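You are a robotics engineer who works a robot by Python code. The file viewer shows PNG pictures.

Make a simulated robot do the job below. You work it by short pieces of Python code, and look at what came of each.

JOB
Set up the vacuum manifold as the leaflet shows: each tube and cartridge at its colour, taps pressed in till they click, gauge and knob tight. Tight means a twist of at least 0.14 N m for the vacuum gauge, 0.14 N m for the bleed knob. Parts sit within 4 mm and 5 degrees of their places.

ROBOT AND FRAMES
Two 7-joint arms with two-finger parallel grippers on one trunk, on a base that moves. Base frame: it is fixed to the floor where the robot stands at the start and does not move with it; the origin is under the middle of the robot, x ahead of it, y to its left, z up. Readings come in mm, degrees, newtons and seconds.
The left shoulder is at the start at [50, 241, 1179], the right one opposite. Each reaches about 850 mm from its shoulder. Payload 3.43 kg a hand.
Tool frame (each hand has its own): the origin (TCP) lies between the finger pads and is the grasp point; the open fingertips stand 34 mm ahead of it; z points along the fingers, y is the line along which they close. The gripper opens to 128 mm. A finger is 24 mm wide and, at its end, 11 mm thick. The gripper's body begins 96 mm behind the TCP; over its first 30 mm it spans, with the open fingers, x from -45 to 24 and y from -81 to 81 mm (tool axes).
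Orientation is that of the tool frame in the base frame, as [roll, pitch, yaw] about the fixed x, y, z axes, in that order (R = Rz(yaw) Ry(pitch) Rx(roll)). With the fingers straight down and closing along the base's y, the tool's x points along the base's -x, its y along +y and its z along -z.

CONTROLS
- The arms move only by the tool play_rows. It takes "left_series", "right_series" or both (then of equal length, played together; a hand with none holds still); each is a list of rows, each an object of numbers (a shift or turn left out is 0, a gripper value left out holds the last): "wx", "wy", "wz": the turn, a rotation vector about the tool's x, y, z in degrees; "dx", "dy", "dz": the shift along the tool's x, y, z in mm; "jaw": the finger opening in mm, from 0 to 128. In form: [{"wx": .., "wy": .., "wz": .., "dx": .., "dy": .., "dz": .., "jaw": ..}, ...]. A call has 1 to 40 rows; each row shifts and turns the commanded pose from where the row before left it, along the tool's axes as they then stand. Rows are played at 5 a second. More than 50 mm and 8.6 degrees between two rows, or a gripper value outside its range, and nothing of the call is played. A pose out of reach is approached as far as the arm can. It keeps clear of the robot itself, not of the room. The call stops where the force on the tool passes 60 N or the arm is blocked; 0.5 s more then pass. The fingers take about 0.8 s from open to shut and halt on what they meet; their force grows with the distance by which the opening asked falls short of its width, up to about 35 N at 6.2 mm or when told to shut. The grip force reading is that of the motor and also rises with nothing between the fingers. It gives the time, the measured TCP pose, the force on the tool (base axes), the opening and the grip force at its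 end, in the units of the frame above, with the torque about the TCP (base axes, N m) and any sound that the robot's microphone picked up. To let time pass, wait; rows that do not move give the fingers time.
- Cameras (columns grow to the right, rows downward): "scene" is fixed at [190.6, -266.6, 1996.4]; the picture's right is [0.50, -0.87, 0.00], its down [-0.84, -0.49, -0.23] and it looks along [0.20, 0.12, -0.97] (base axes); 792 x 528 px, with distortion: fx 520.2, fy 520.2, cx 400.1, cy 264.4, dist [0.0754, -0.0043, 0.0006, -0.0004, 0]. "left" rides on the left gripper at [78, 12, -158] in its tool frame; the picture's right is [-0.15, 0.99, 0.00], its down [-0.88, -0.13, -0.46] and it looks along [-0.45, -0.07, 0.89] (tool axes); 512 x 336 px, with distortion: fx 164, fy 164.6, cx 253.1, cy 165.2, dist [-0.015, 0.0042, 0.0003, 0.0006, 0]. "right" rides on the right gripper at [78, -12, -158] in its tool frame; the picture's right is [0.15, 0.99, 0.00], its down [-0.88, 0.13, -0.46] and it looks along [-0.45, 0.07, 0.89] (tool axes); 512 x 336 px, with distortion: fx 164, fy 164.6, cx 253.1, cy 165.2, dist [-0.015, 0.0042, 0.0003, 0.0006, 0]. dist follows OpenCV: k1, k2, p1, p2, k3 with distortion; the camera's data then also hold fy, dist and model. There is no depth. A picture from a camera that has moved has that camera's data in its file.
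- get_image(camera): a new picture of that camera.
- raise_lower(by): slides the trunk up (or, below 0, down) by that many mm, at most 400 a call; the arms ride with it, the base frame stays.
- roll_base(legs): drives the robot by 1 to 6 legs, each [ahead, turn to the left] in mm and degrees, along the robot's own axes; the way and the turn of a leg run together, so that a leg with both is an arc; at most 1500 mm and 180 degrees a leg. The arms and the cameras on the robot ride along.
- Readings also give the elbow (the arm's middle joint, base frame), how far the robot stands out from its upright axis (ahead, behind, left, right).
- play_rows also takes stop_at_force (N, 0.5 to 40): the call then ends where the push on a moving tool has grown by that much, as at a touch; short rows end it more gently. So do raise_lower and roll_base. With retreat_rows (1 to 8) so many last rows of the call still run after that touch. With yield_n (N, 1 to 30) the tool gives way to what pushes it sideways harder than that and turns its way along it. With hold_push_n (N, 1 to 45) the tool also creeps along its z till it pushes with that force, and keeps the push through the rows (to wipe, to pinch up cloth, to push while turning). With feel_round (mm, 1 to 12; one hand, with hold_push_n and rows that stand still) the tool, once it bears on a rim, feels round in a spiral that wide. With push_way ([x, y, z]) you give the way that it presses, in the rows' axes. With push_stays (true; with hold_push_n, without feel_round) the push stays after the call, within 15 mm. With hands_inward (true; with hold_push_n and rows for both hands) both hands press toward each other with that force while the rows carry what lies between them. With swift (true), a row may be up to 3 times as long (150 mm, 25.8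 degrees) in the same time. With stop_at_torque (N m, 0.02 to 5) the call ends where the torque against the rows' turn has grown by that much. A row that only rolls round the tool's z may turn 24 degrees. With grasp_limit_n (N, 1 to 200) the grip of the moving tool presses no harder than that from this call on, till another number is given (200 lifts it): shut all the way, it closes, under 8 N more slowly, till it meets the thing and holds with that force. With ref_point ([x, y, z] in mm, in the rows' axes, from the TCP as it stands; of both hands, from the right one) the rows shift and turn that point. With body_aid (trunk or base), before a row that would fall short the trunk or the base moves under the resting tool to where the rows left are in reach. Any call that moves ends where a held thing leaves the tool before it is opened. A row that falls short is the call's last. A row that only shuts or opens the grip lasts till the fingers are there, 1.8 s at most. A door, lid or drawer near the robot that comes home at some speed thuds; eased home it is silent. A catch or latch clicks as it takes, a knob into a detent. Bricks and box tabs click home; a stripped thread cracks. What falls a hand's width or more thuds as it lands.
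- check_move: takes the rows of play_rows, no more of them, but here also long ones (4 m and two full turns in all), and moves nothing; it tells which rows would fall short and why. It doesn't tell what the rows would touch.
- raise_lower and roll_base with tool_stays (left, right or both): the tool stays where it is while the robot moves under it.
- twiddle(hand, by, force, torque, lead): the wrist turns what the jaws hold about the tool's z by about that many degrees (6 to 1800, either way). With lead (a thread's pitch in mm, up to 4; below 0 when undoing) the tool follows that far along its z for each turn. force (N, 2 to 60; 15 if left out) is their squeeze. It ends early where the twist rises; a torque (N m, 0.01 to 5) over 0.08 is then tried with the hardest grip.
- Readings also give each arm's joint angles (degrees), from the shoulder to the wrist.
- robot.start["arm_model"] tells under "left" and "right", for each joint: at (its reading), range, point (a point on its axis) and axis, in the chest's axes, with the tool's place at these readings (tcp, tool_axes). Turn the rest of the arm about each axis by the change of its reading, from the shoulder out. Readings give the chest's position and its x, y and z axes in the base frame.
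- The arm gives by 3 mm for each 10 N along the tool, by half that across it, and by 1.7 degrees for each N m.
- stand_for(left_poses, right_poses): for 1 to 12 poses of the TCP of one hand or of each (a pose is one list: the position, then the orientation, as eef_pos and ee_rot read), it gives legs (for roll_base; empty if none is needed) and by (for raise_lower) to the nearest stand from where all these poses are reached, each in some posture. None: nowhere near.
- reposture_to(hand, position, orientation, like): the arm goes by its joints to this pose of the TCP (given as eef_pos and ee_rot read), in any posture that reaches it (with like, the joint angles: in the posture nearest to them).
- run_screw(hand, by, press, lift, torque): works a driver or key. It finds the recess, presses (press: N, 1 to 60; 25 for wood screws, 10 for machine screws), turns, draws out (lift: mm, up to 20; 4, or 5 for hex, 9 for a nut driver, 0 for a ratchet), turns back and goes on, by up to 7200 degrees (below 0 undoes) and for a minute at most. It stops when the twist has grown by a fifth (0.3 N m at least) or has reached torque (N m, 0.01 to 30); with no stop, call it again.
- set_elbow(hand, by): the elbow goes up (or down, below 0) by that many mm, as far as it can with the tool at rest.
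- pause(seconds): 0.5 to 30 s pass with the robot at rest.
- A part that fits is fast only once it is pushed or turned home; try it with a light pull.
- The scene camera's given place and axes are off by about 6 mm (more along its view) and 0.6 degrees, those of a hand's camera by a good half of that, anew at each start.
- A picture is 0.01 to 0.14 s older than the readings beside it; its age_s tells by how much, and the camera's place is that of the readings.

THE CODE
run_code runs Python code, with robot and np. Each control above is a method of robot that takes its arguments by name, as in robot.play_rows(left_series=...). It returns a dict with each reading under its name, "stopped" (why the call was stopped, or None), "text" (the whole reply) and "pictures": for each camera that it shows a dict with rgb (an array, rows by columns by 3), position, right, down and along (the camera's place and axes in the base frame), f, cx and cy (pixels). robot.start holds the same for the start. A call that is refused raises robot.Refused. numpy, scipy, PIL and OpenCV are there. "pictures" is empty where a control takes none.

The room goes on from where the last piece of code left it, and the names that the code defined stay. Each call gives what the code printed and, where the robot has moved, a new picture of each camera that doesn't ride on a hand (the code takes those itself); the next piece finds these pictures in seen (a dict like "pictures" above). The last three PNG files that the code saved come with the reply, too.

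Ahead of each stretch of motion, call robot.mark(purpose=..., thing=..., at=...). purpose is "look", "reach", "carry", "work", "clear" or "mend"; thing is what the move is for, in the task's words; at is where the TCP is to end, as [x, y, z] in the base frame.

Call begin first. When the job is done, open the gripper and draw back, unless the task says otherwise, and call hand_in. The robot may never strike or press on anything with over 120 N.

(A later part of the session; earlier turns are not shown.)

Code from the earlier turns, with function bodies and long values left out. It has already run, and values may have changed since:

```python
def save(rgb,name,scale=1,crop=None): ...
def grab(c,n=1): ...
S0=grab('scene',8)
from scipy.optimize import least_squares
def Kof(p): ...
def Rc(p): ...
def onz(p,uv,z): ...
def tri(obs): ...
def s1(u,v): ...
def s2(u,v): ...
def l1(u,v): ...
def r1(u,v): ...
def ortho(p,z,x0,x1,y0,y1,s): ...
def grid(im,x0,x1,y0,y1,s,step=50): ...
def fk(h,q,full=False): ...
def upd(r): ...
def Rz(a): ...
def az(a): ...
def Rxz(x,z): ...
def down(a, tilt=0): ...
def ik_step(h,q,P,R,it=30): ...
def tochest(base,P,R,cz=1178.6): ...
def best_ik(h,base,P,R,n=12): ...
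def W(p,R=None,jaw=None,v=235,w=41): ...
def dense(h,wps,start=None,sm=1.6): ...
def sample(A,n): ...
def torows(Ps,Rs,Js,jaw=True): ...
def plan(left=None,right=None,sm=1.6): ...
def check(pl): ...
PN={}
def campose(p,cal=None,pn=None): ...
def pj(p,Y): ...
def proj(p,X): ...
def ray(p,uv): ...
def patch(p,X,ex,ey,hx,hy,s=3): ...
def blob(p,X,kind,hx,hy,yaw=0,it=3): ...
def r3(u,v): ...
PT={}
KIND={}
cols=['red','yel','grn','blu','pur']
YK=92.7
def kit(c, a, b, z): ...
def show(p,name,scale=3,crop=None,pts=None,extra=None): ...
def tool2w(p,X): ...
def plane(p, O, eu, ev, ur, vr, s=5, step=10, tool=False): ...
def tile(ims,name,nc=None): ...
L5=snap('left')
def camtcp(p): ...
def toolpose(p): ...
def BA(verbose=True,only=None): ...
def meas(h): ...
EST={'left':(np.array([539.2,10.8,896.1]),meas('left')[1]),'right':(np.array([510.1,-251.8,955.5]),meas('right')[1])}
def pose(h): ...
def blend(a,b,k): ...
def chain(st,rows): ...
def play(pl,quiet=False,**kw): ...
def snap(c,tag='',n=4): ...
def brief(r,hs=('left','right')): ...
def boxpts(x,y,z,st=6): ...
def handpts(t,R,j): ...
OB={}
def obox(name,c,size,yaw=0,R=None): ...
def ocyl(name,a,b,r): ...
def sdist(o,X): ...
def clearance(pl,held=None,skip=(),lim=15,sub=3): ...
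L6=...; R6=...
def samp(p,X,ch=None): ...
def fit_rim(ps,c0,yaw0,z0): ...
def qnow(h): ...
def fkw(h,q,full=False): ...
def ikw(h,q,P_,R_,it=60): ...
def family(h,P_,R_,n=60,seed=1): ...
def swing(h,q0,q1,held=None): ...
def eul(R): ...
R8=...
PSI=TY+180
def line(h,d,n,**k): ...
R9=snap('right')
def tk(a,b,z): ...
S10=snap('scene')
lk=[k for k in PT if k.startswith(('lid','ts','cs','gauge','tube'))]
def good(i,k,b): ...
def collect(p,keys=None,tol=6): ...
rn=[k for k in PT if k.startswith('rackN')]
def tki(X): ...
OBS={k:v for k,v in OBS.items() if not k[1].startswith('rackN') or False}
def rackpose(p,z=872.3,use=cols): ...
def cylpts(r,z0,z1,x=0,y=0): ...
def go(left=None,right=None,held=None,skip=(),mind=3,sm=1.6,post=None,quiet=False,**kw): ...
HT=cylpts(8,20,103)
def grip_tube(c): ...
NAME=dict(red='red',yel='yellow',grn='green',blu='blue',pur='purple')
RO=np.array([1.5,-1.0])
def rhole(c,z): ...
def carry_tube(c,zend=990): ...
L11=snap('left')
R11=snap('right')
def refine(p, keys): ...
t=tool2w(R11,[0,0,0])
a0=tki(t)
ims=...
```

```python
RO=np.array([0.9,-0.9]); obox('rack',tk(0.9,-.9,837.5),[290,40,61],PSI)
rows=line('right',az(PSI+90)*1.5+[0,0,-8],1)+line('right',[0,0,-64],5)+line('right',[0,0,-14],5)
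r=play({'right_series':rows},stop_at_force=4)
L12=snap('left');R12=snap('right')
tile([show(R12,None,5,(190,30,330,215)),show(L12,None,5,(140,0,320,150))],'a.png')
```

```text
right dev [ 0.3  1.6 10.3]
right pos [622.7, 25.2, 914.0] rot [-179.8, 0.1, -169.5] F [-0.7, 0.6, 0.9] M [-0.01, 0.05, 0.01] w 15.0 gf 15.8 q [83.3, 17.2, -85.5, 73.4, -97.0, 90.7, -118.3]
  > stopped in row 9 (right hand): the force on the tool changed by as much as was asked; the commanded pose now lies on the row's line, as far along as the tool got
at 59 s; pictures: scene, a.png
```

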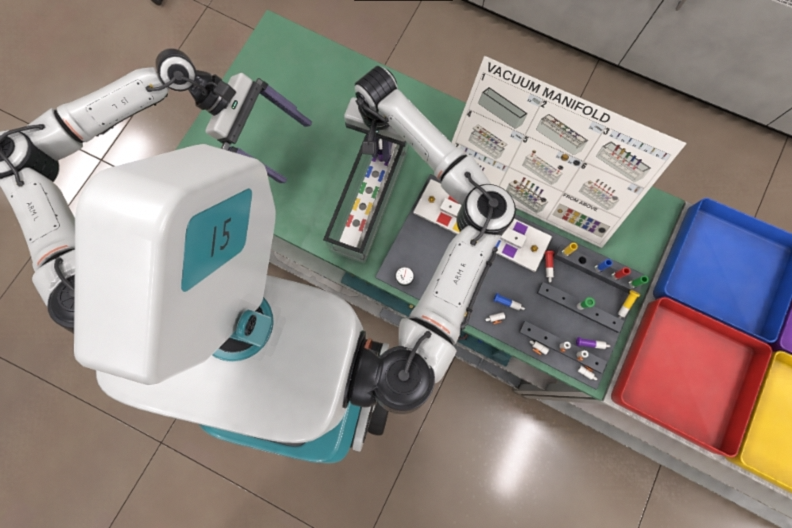

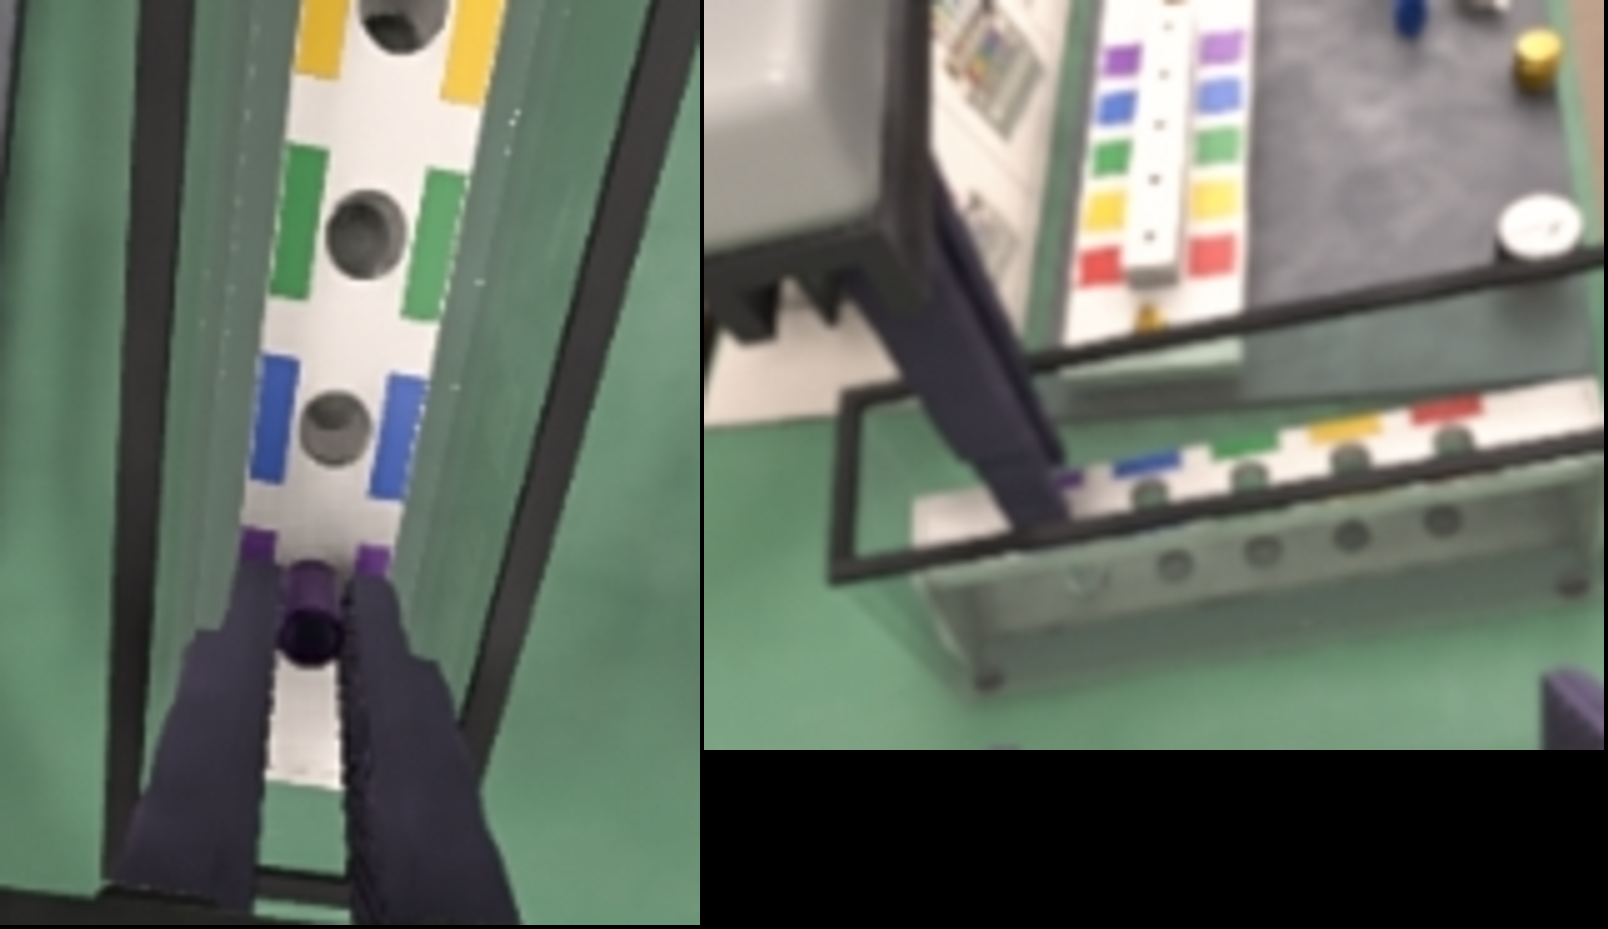

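```python
def next_tube(prev,c):
    t,R=pose('right'); X=PT['tube'+c]
    robot.mark(purpose='clear',thing=NAME[prev]+' tube',at=(t+[0,0,70]).tolist())
    play({'right_series':[dict(jaw=30)]},quiet=True)
    ocyl('in'+prev,rhole(prev,810),rhole(prev,896),7.5)
    robot.mark(purpose='reach',thing=NAME[c]+' tube',at=(X+[0,0,18]).tolist())
    mid=(t+X)/2
    return go(right=[W(t+[0,0,62],R,v=150),W([mid[0],mid[1],995],down((YK+PSI)/2)),W([X[0],X[1],968],down(YK)),W([X[0],X[1],910.5],down(YK),v=110)],post=('right',[dict(jaw=0)]),grasp_limit_n=18,mind=4)
def put_tube(c):
    t,R=pose('right'); H_=rhole(c,t[2]-8)
    rows=line('right',H_-t,1)+line('right',[0,0,918-H_[2]],5)+line('right',[0,0,-10],4)
    return play({'right_series':rows},stop_at_force=4)
r=next_tube('pur','blu')
assert 13<r['right_width']<17
r=carry_tube('blu')
L13=snap('left');R13=snap('right')
tile([show(R13,None,5,(190,30,330,215)),show(L13,None,5,(140,0,320,150))],'a.png')
```

```text
clear: {('right', 'wF'): (10.1, 2), ('right', 'wB'): (11.8, 1), ('right', 'inpur'): (7.4, 1), ('right', 'tblu'): (6.2, 18)}
check: 19 rows; every row is in reach
right dev [ 0.5 -1.1  1. ]
right pos [646.8, -531.0, 911.5] rot [180.0, 0.0, 92.7] F [-0.1, -1.2, 1.0] M [0.02, 0.03, -0.02] w 15.4 gf 15.5 q [73.8, 82.1, -77.7, 72.3, -90.9, 85.7, -86.4]
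clear: {}
check: 19 rows; every row is in reach
right dev [ 0.8  0.2 -0.2]
right pos [582.5, 17.3, 989.8] rot [-179.9, -0.1, -169.5] F [0.2, -0.1, 0.0] M [0.0, -0.02, -0.02] w 15.4 gf 15.3 q [90.9, 20.8, -83.9, 85.1, -89.7, 96.6, -109.8]
at 69 s; pictures: scene, a.png
```

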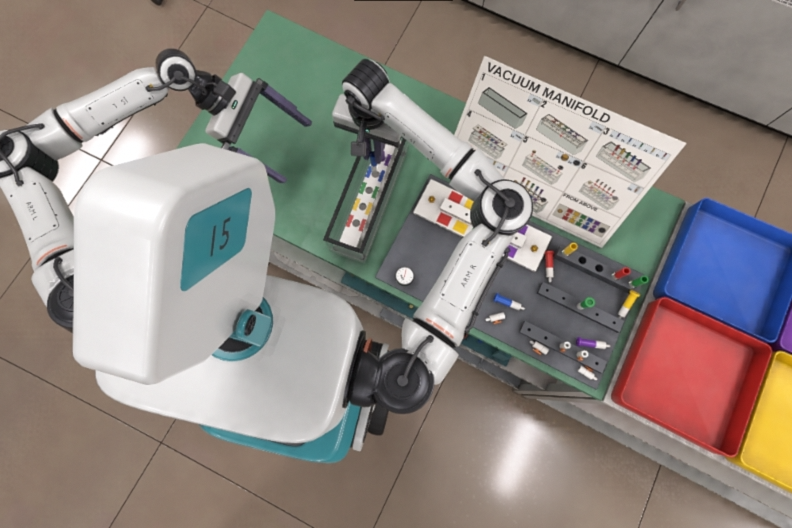

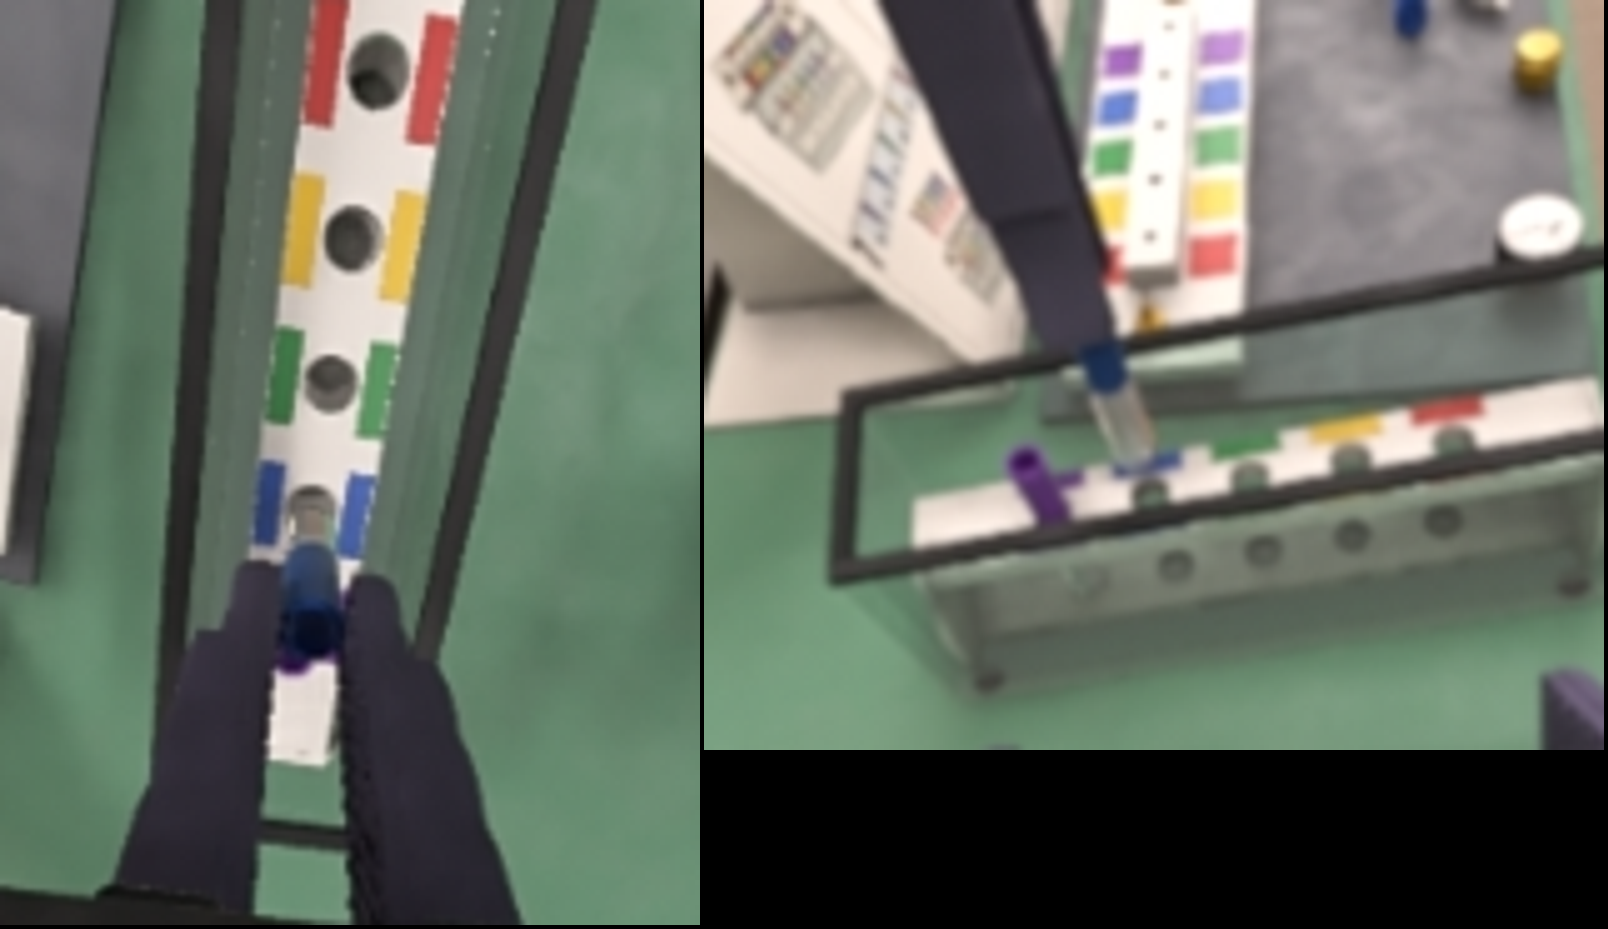

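```python
r=put_tube('blu'); assert r['right_eef_pos'][2]<917
r=next_tube('blu','grn'); assert 13<r['right_width']<17
r=carry_tube('grn')
L14=snap('left');R14=snap('right')
r=put_tube('grn')
L15=snap('left');R15=snap('right')
tile([show(R14,None,5,(190,30,330,215)),show(L15,None,5,(140,0,320,150))],'a.png')
```

```text
right dev [-0.8 -1.1  7.8]
right pos [580.9, 16.0, 915.8] rot [-179.9, 0.0, -169.5] F [1.1, -0.3, 1.1] M [0.0, 0.01, 0.0] w 15.4 gf 16.0 q [84.2, 21.2, -87.8, 85.6, -95.4, 89.8, -109.8]
  > stopped in row 9 (right hand): the force on the tool changed by as much as was asked; the commanded pose now lies on the row's line, as far along as the tool got
clear: {('right', 'wF'): (9.6, 1), ('right', 'wB'): (12.3, 1), ('right', 'inblu'): (7.0, 1), ('right', 'tgrn'): (6.4, 20)}
check: 20 rows; every row is in reach
right dev [-2.6 -0.3 -2.9]
right pos [647.3, -609.7, 907.6] rot [179.5, 0.0, 92.6] F [3.1, 0.5, 0.2] M [0.05, -0.19, -0.03] w 15.5 gf 17.0 q [80.0, 80.7, -86.1, 54.8, -87.7, 83.8, -102.3]
clear: {('right', 'tred'): (14.1, 5)}
check: 21 rows; every row is in reach
right dev [ 1.5  0.  -0.3]
right pos [541.8, 9.6, 989.7] rot [180.0, -0.1, -170.1] F [1.3, 0.2, -0.5] M [0.01, -0.02, 0.01] w 15.1 gf 15.7 q [90.0, 23.6, -83.1, 95.7, -89.2, 96.9, -101.5]
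right dev [ 0.3 -1.7  3.5]
right pos [540.6, 7.9, 911.5] rot [180.0, -0.1, -170.1] F [-0.6, -0.3, 0.3] M [0.01, -0.01, -0.02] w 15.0 gf 15.4 q [82.9, 23.7, -87.9, 95.7, -96.5, 89.9, -101.9]
  > stopped in row 10 (right hand): the force on the tool changed by as much as was asked; the commanded pose now lies on the row's line, as far along as the tool got
at 88 s; pictures: scene, a.png
```

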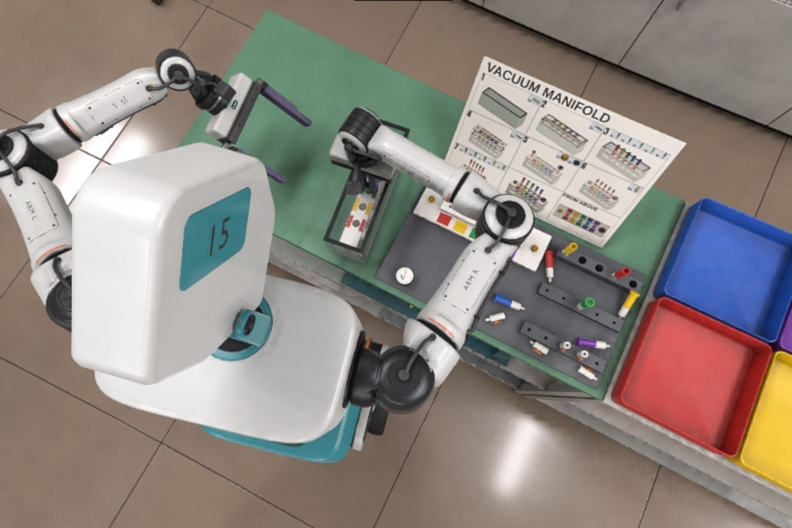

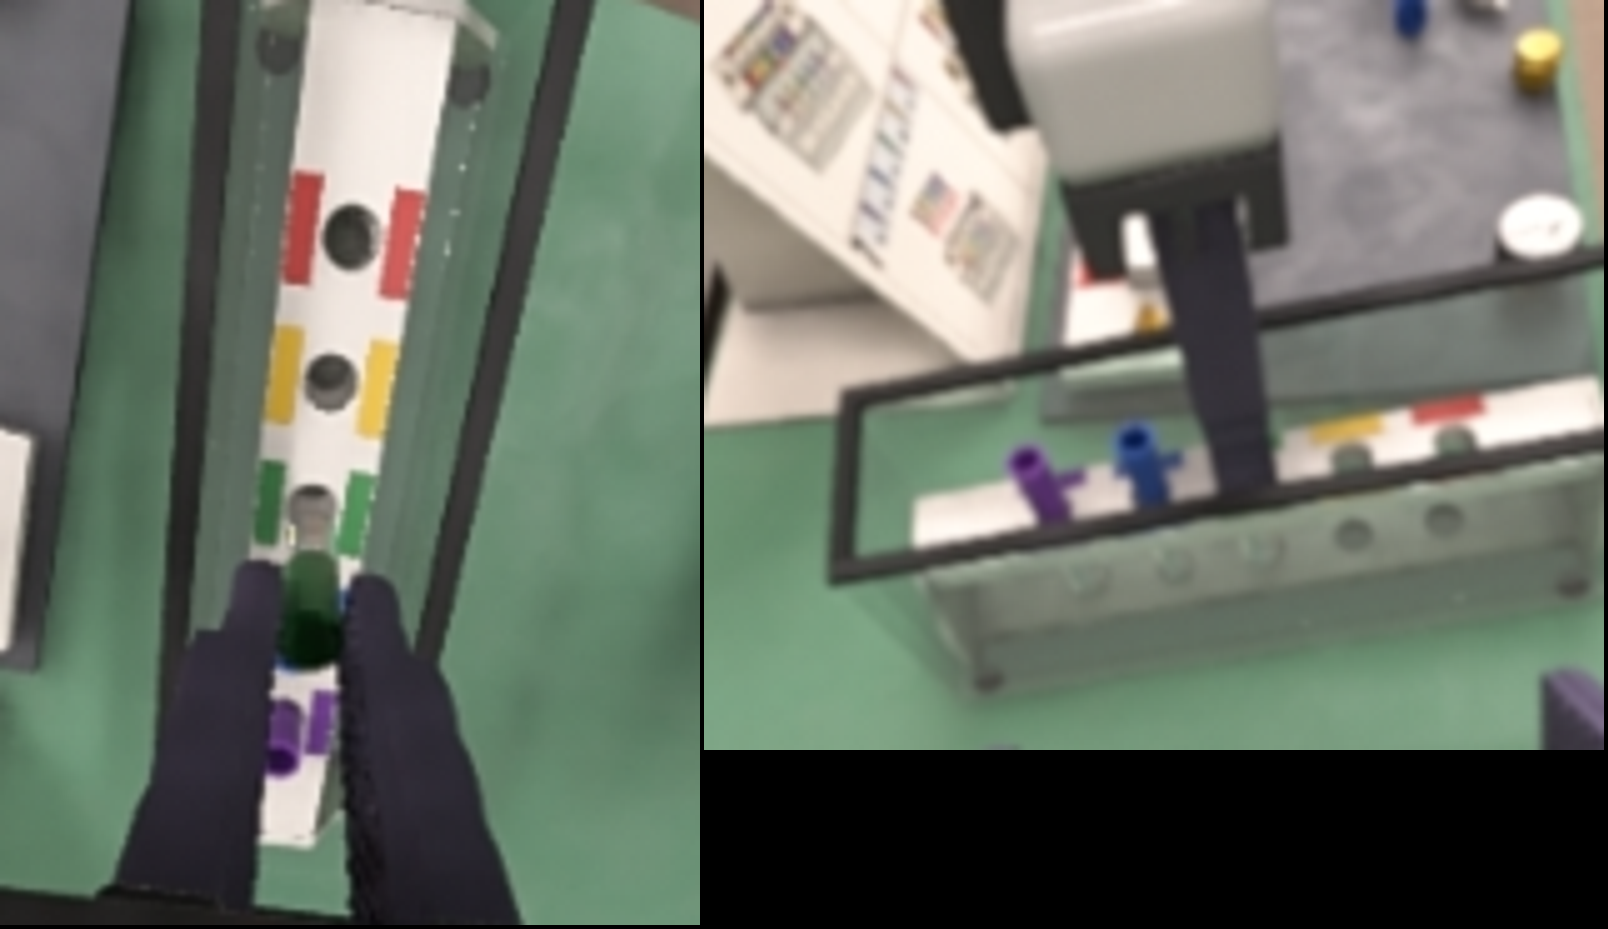

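```python
r=next_tube('grn','yel'); assert 13<r['right_width']<17
R16=snap('right')
r=carry_tube('yel')
r=put_tube('yel'); assert r['right_eef_pos'][2]<918
r=next_tube('yel','red'); assert 13<r['right_width']<17
R17=snap('right')
r=carry_tube('red')
R18=snap('right')
r=put_tube('red')
L19=snap('left');R19=snap('right')
tile([show(R18,None,5,(190,30,330,215)),show(L19,None,5,(140,0,350,150))],'a.png')
show(R16,'r16.png');show(R17,'r17.png')
```

```text
clear: {('right', 'wF'): (9.5, 1), ('right', 'wB'): (12.3, 2), ('right', 'rack'): (12.4, 1), ('right', 'ingrn'): (6.9, 1), ('right', 'tyel'): (5.8, 19)}
check: 19 rows; every row is in reach
right dev [-0.6  0.2 -0.5]
right pos [641.1, -449.3, 910.0] rot [179.9, -0.1, 92.8] F [1.4, -0.3, -0.5] M [0.04, -0.04, 0.01] w 15.6 gf 15.7 q [75.5, 80.6, -79.4, 85.8, -92.1, 86.0, -71.4]
clear: {}
check: 19 rows; every row is in reach
right dev [ 0.8 -0.9  1.5]
right pos [499.8, 1.2, 991.5] rot [-179.9, -0.3, -169.8] F [-0.1, 0.0, 0.2] M [0.01, 0.01, 0.06] w 15.3 gf 17.8 q [92.9, 25.0, -84.3, 104.5, -85.4, 96.1, -94.0]
right dev [-0.2 -0.9  5.8]
right pos [498.8, 1.2, 913.8] rot [179.9, 0.0, -169.8] F [-1.1, 0.4, 0.3] M [0.0, 0.02, 0.01] w 15.3 gf 17.4 q [85.4, 25.4, -89.9, 105.2, -94.5, 89.2, -94.1]
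  > stopped in row 10 (right hand): the force on the tool changed by as much as was asked; the commanded pose now lies on the row's line, as far along as the tool got
clear: {('right', 'wF'): (9.6, 1), ('right', 'wB'): (12.3, 2), ('right', 'rack'): (15.0, 1), ('right', 'inyel'): (7.0, 1), ('right', 'tred'): (6.4, 18)}
check: 19 rows; every row is in reach
right dev [ 2.2 -1.2 -0.6]
right pos [650.4, -571.1, 909.9] rot [-179.7, -0.1, 92.8] F [0.4, 0.0, 0.0] M [-0.02, -0.01, -0.01] w 15.1 gf 17.2 q [77.3, 80.9, -81.0, 62.9, -90.1, 86.2, -94.7]
clear: {}
check: 20 rows; every row is in reach
right dev [ 0.3 -0.  -0.2]
right pos [458.0, -5.4, 989.8] rot [179.8, -0.3, -169.8] F [0.3, -0.6, 0.5] M [0.02, -0.01, 0.03] w 14.9 gf 16.8 q [90.9, 25.4, -82.3, 113.2, -85.9, 96.9, -85.9]
right dev [-0.3  1.3  6.2]
right pos [457.4, -4.1, 914.2] rot [179.8, -0.3, -169.8] F [-0.1, 0.1, -0.5] M [0.01, 0.03, 0.02] w 14.9 gf 16.8 q [83.4, 25.9, -88.8, 113.6, -95.9, 90.8, -86.3]
  > stopped in row 10 (right hand): the force on the tool changed by as much as was asked; the commanded pose now lies on the row's line, as far along as the tool got
at 117 s; pictures: scene, a.png, r16.png, r17.png
```

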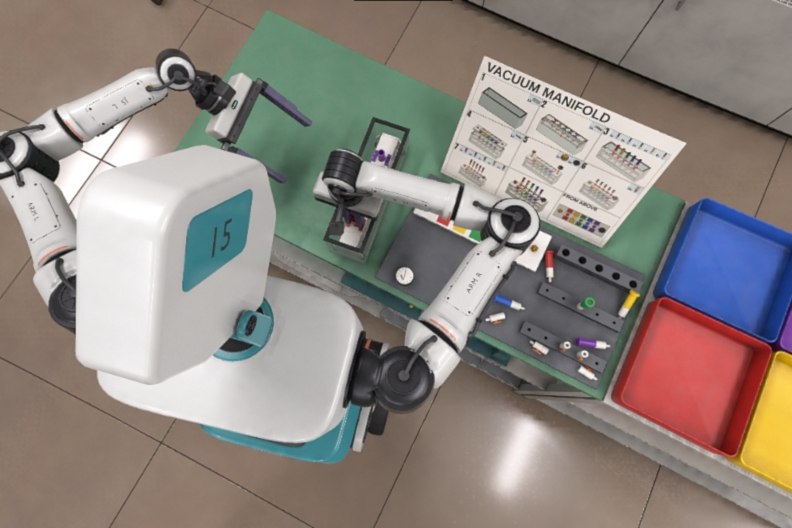

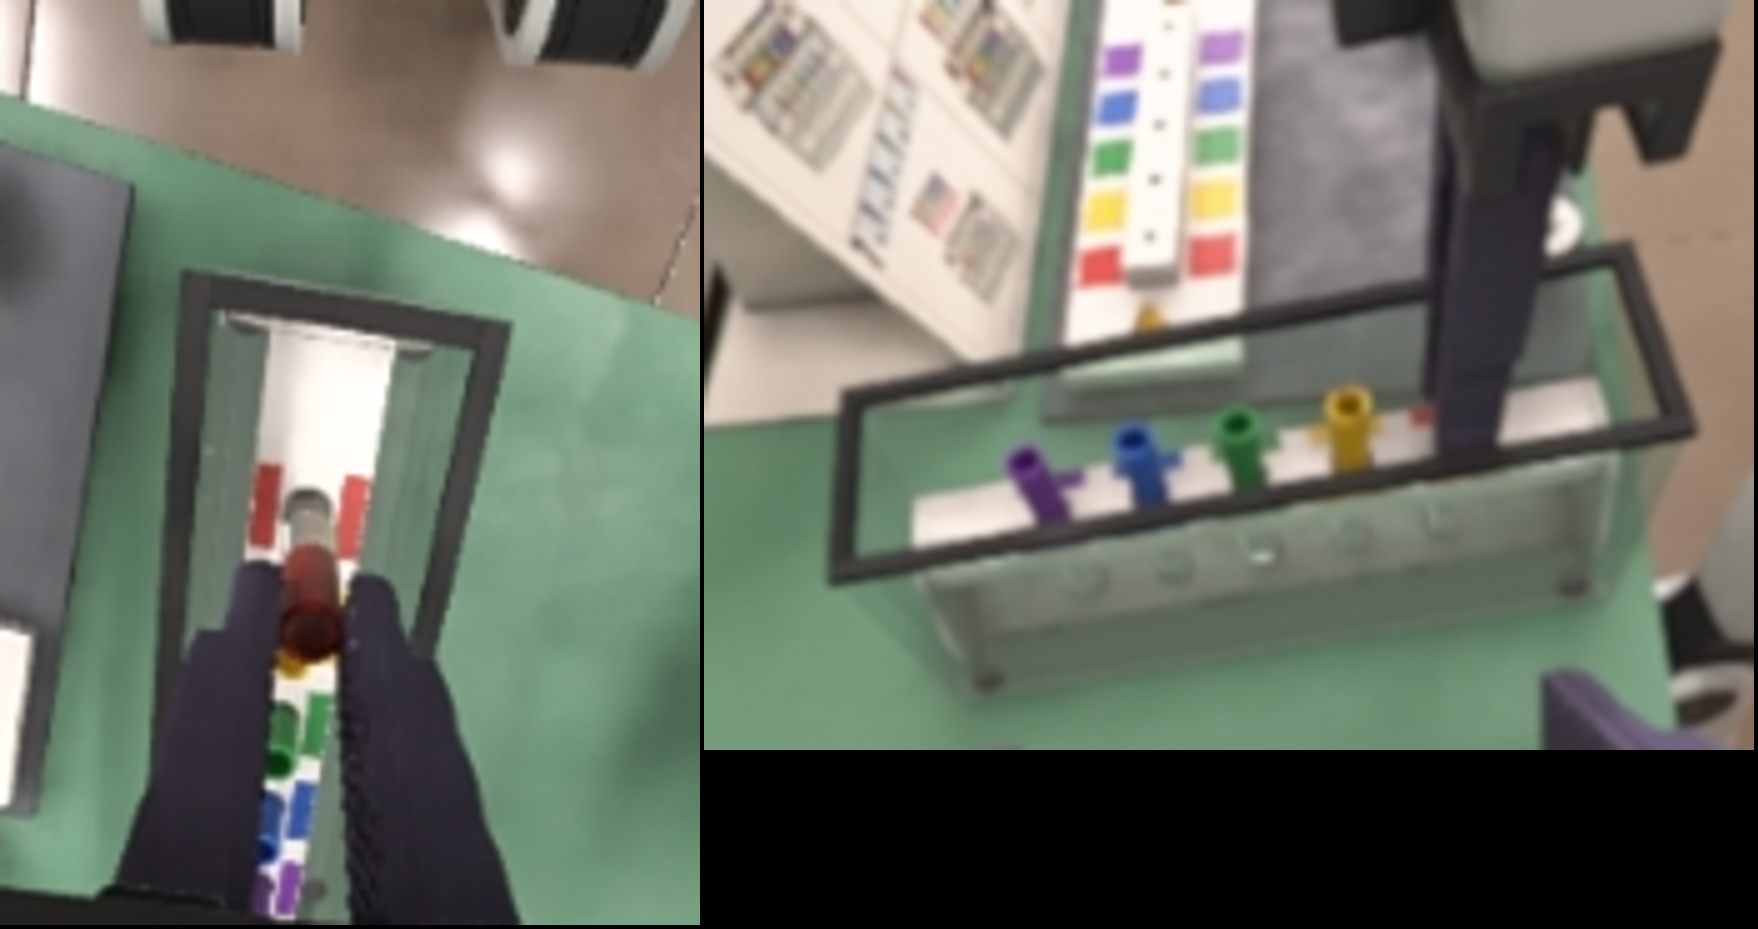

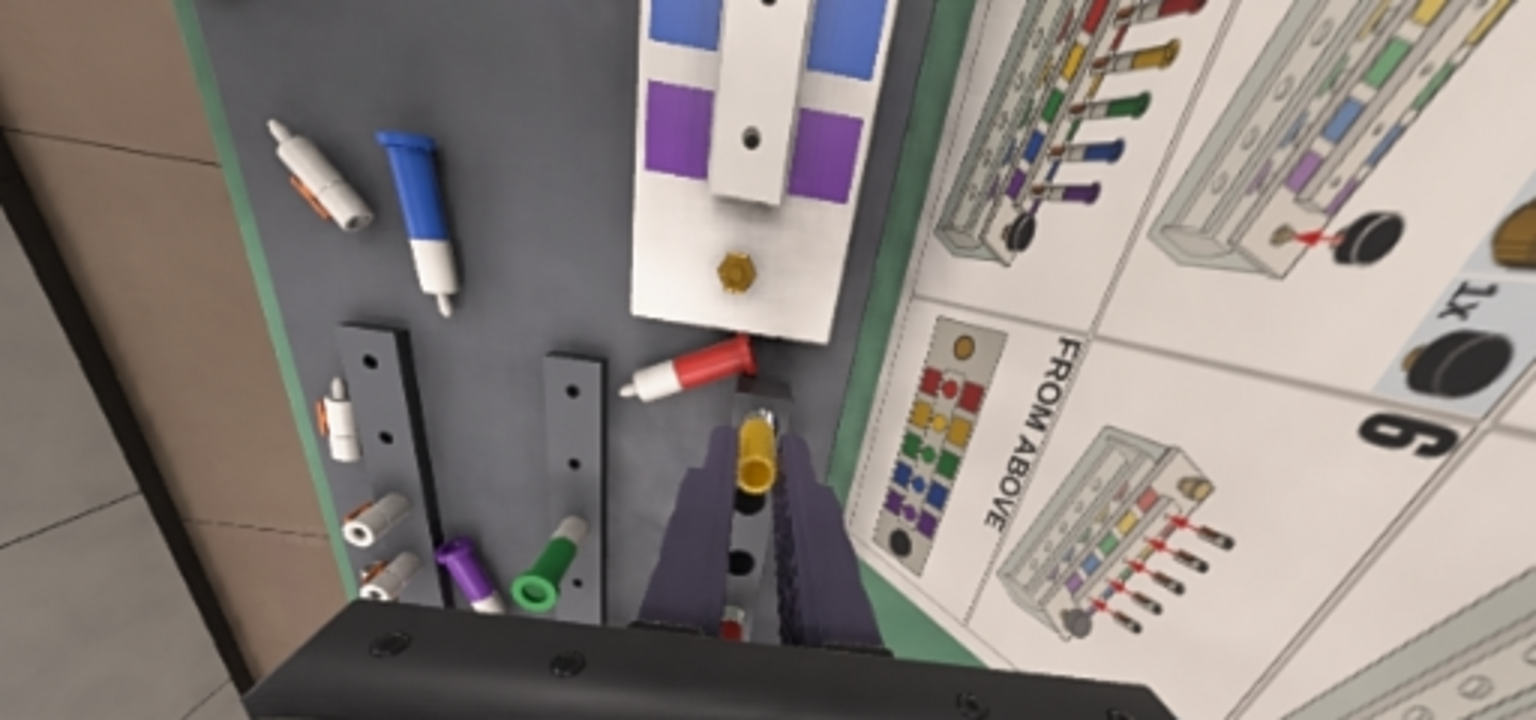

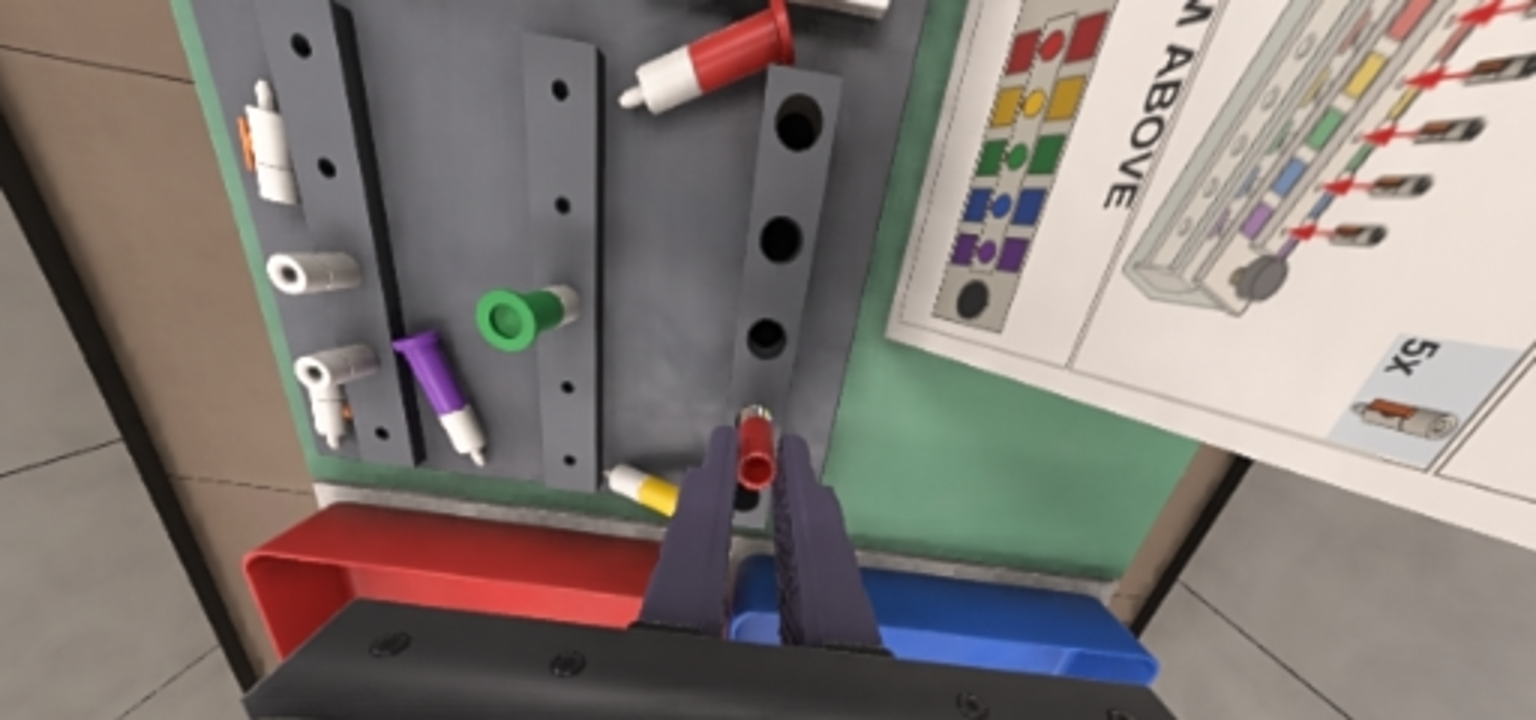

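```python
lk=[k for k in PT if k.startswith(('lid','ts','cs','gauge'))]
for p in (R16,R17,R14,R13): print(collect(p,lk,tol=3))
sd=BA()
LH=np.array([PT['lidH'+c] for c in cols]); LC=LH.mean(0); d=LH[0]-LH[4]; LY=np.degrees(np.arctan2(d[1],d[0])); print(LC,LY,np.linalg.norm(d)/4,[PT['lidF'+c][2] for c in cols])
ims=[plane(p,[LC[0],LC[1],823.5],az(LY+180),az(LY-90),(-175,175),(-60,60),4) for p in (R8,S0)]
ims.append(plane(R8,LC,az(LY+180),az(LY-90),(-175,175),(-25,25),4))
ims.append(np.hstack([plane(L6,LC+az(LY)*156,az(LY+90),[0,0,1],(-60,60),(-45,10),6),plane(R9,LC+az(LY)*156,az(LY+90),[0,0,1],(-60,60),(-45,10),6)]))
tile(ims,'a.png',1)
tile([show(R9,None,10,(120,120,190,190)),show(R16,None,10,(210,55,285,125)),show(R6,None,10,(330,10,410,80)),show(L5,None,10,(140,140,210,210))],'b.png',2)
```

```text
['ts0', 'cs0', 'ts1', 'cs1', 'cs3', 'lidFpur', 'lidHpur']
['ts0', 'cs0', 'ts1', 'cs1', 'cs3', 'ts4', 'cs4']
['lidFred', 'lidHred', 'lidFyel', 'lidHyel', 'lidFgrn', 'lidHgrn', 'lidFblu', 'lidHblu', 'lidFpur', 'lidHpur']
['lidFred', 'lidHred', 'lidFyel', 'lidHyel', 'lidFgrn', 'lidHgrn', 'lidFblu', 'lidHblu', 'lidFpur', 'lidHpur']
scene [-1.39, -5.07, -5.46, 0.05, 0.24, 0.09] +- [2.89, 2.08, 1.53, 0.14, 0.1, 0.06]
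left [-0.94, -1.96, -0.81, 0.03, -0.07, -0.01] +- [0.65, 0.51, 1.09, 0.07, 0.06, 0.06]
right [0.25, 1.9, 1.65, -0.11, 0.08, 0.03] +- [0.41, 0.39, 1.08, 0.06, 0.05, 0.05]
{0: 0.08, 2: 0.15, 5: 0.12, 8: 0.07, 11: 0.07, 1: 0.12, 4: 0.09, 7: 0.14, 10: 0.11, 13: 0.1, 16: 0.11, 15: 0.11, 19: 0.03, 21: 0.06, 24: 0.06, 17: 0.06, 27: 0.08, 36: 0.03, 37: 0.03, 33: 0.06, 31: 0.09}
[ 613.4 -253.2  838.1] 92.76211349791909 42.006581600054126 [np.float64(824.1366913999558), np.float64(824.0192329568006), np.float64(824.4127000777019), np.float64(824.3085544287859), np.float64(824.5280936291812)]
at 117 s; pictures: a.png, b.png
```

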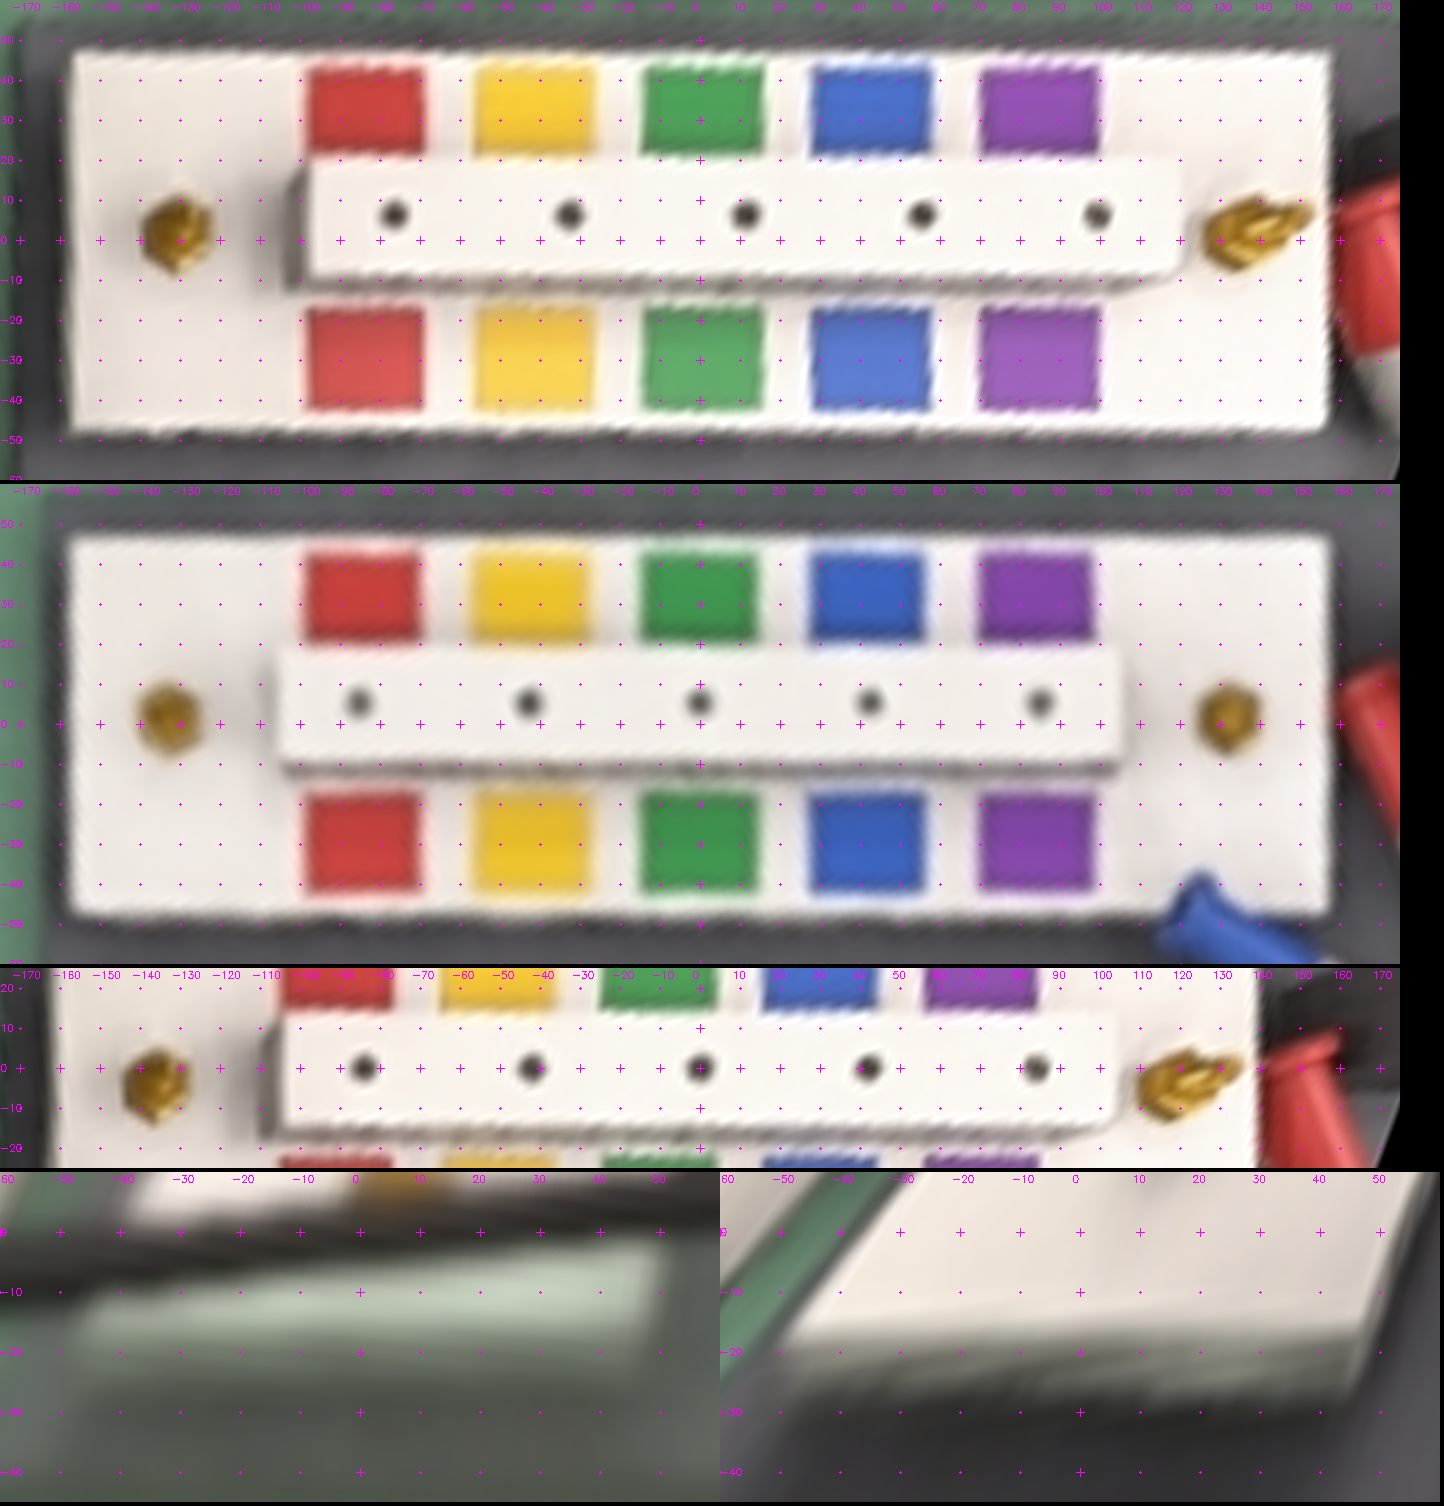

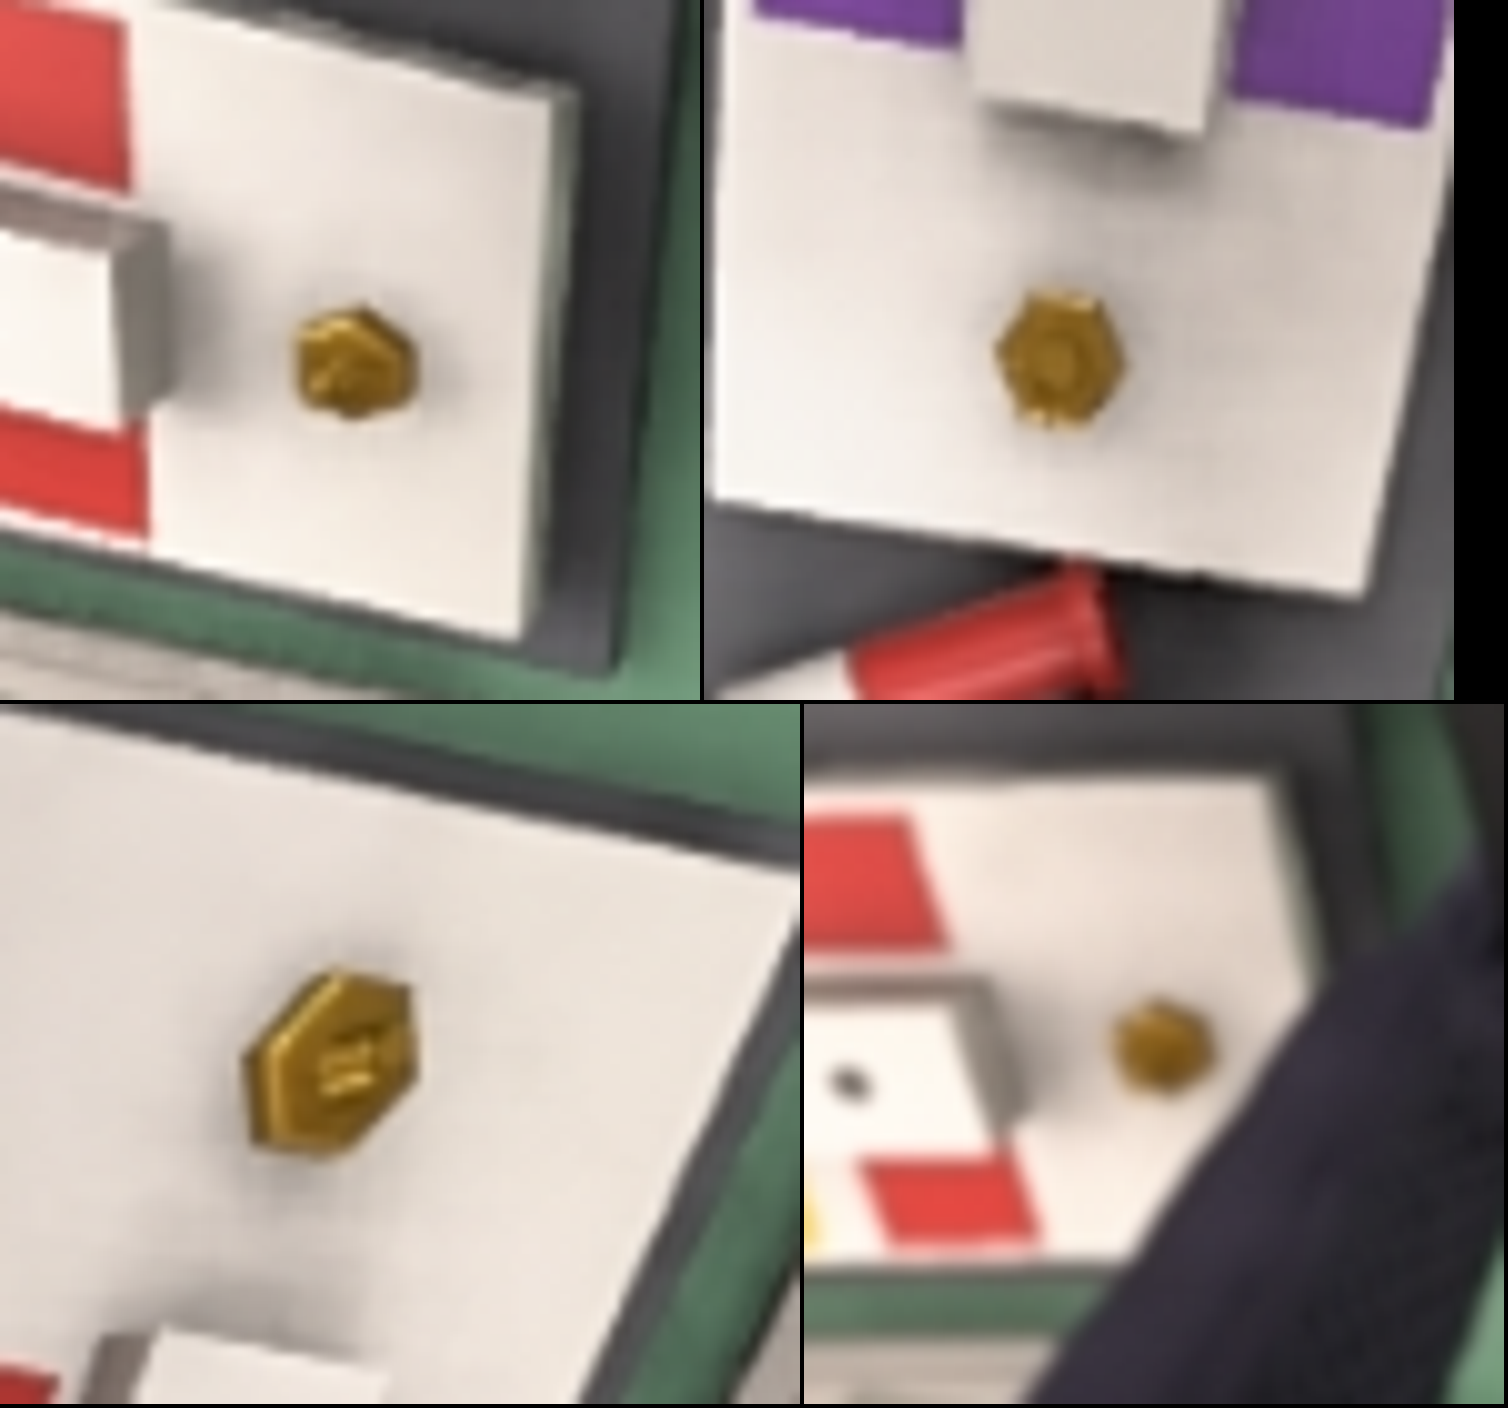

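```python
t,R=pose('right')
robot.mark(purpose='clear',thing='red tube',at=(t+[0,0,70]).tolist())
play({'right_series':[dict(jaw=30)]},quiet=True)
ocyl('inred',rhole('red',810),rhole('red',896),7.5)
obox('lid',[LC[0],LC[1],814],[314,94,20],LY); obox('ridge',[LC[0],LC[1],831],[208,26,14],LY)
robot.mark(purpose='reach',thing='lid',at=[LC[0],LC[1],861])
r=go(right=[W(t+[0,0,62],R,v=150),W([540,-140,975],down(140),jaw=44),W([LC[0],LC[1],915],down(LY)),W([LC[0],LC[1],861],down(LY),v=100)],post=('right',[dict(jaw=0)]),grasp_limit_n=200,mind=2)
S20=snap('scene');L20=snap('left');R20=snap('right')
show(R20,'r.png'); tile([show(S20,None,6,(315,110,420,270)),show(L20,None,5,(140,0,350,150))],'a.png')
```

```text
clear: {('right', 'wF'): (11.0, 2), ('right', 'wB'): (11.0, 1), ('right', 'inred'): (6.6, 1), ('right', 'ridge'): (9.0, 19), ('right', 'lid'): (3.0, 19)}
check: 19 rows; every row is in reach
right dev [ 0.  -0.4  0.5]
right pos [613.4, -253.6, 861.5] rot [179.9, 0.3, 92.7] F [-1.2, 0.0, 0.4] M [-0.03, 0.07, -0.01] w 28.1 gf 35.2 q [76.6, 63.4, -87.5, 101.3, -98.0, 81.9, -38.0]
at 123 s; pictures: scene, r.png, a.png
```

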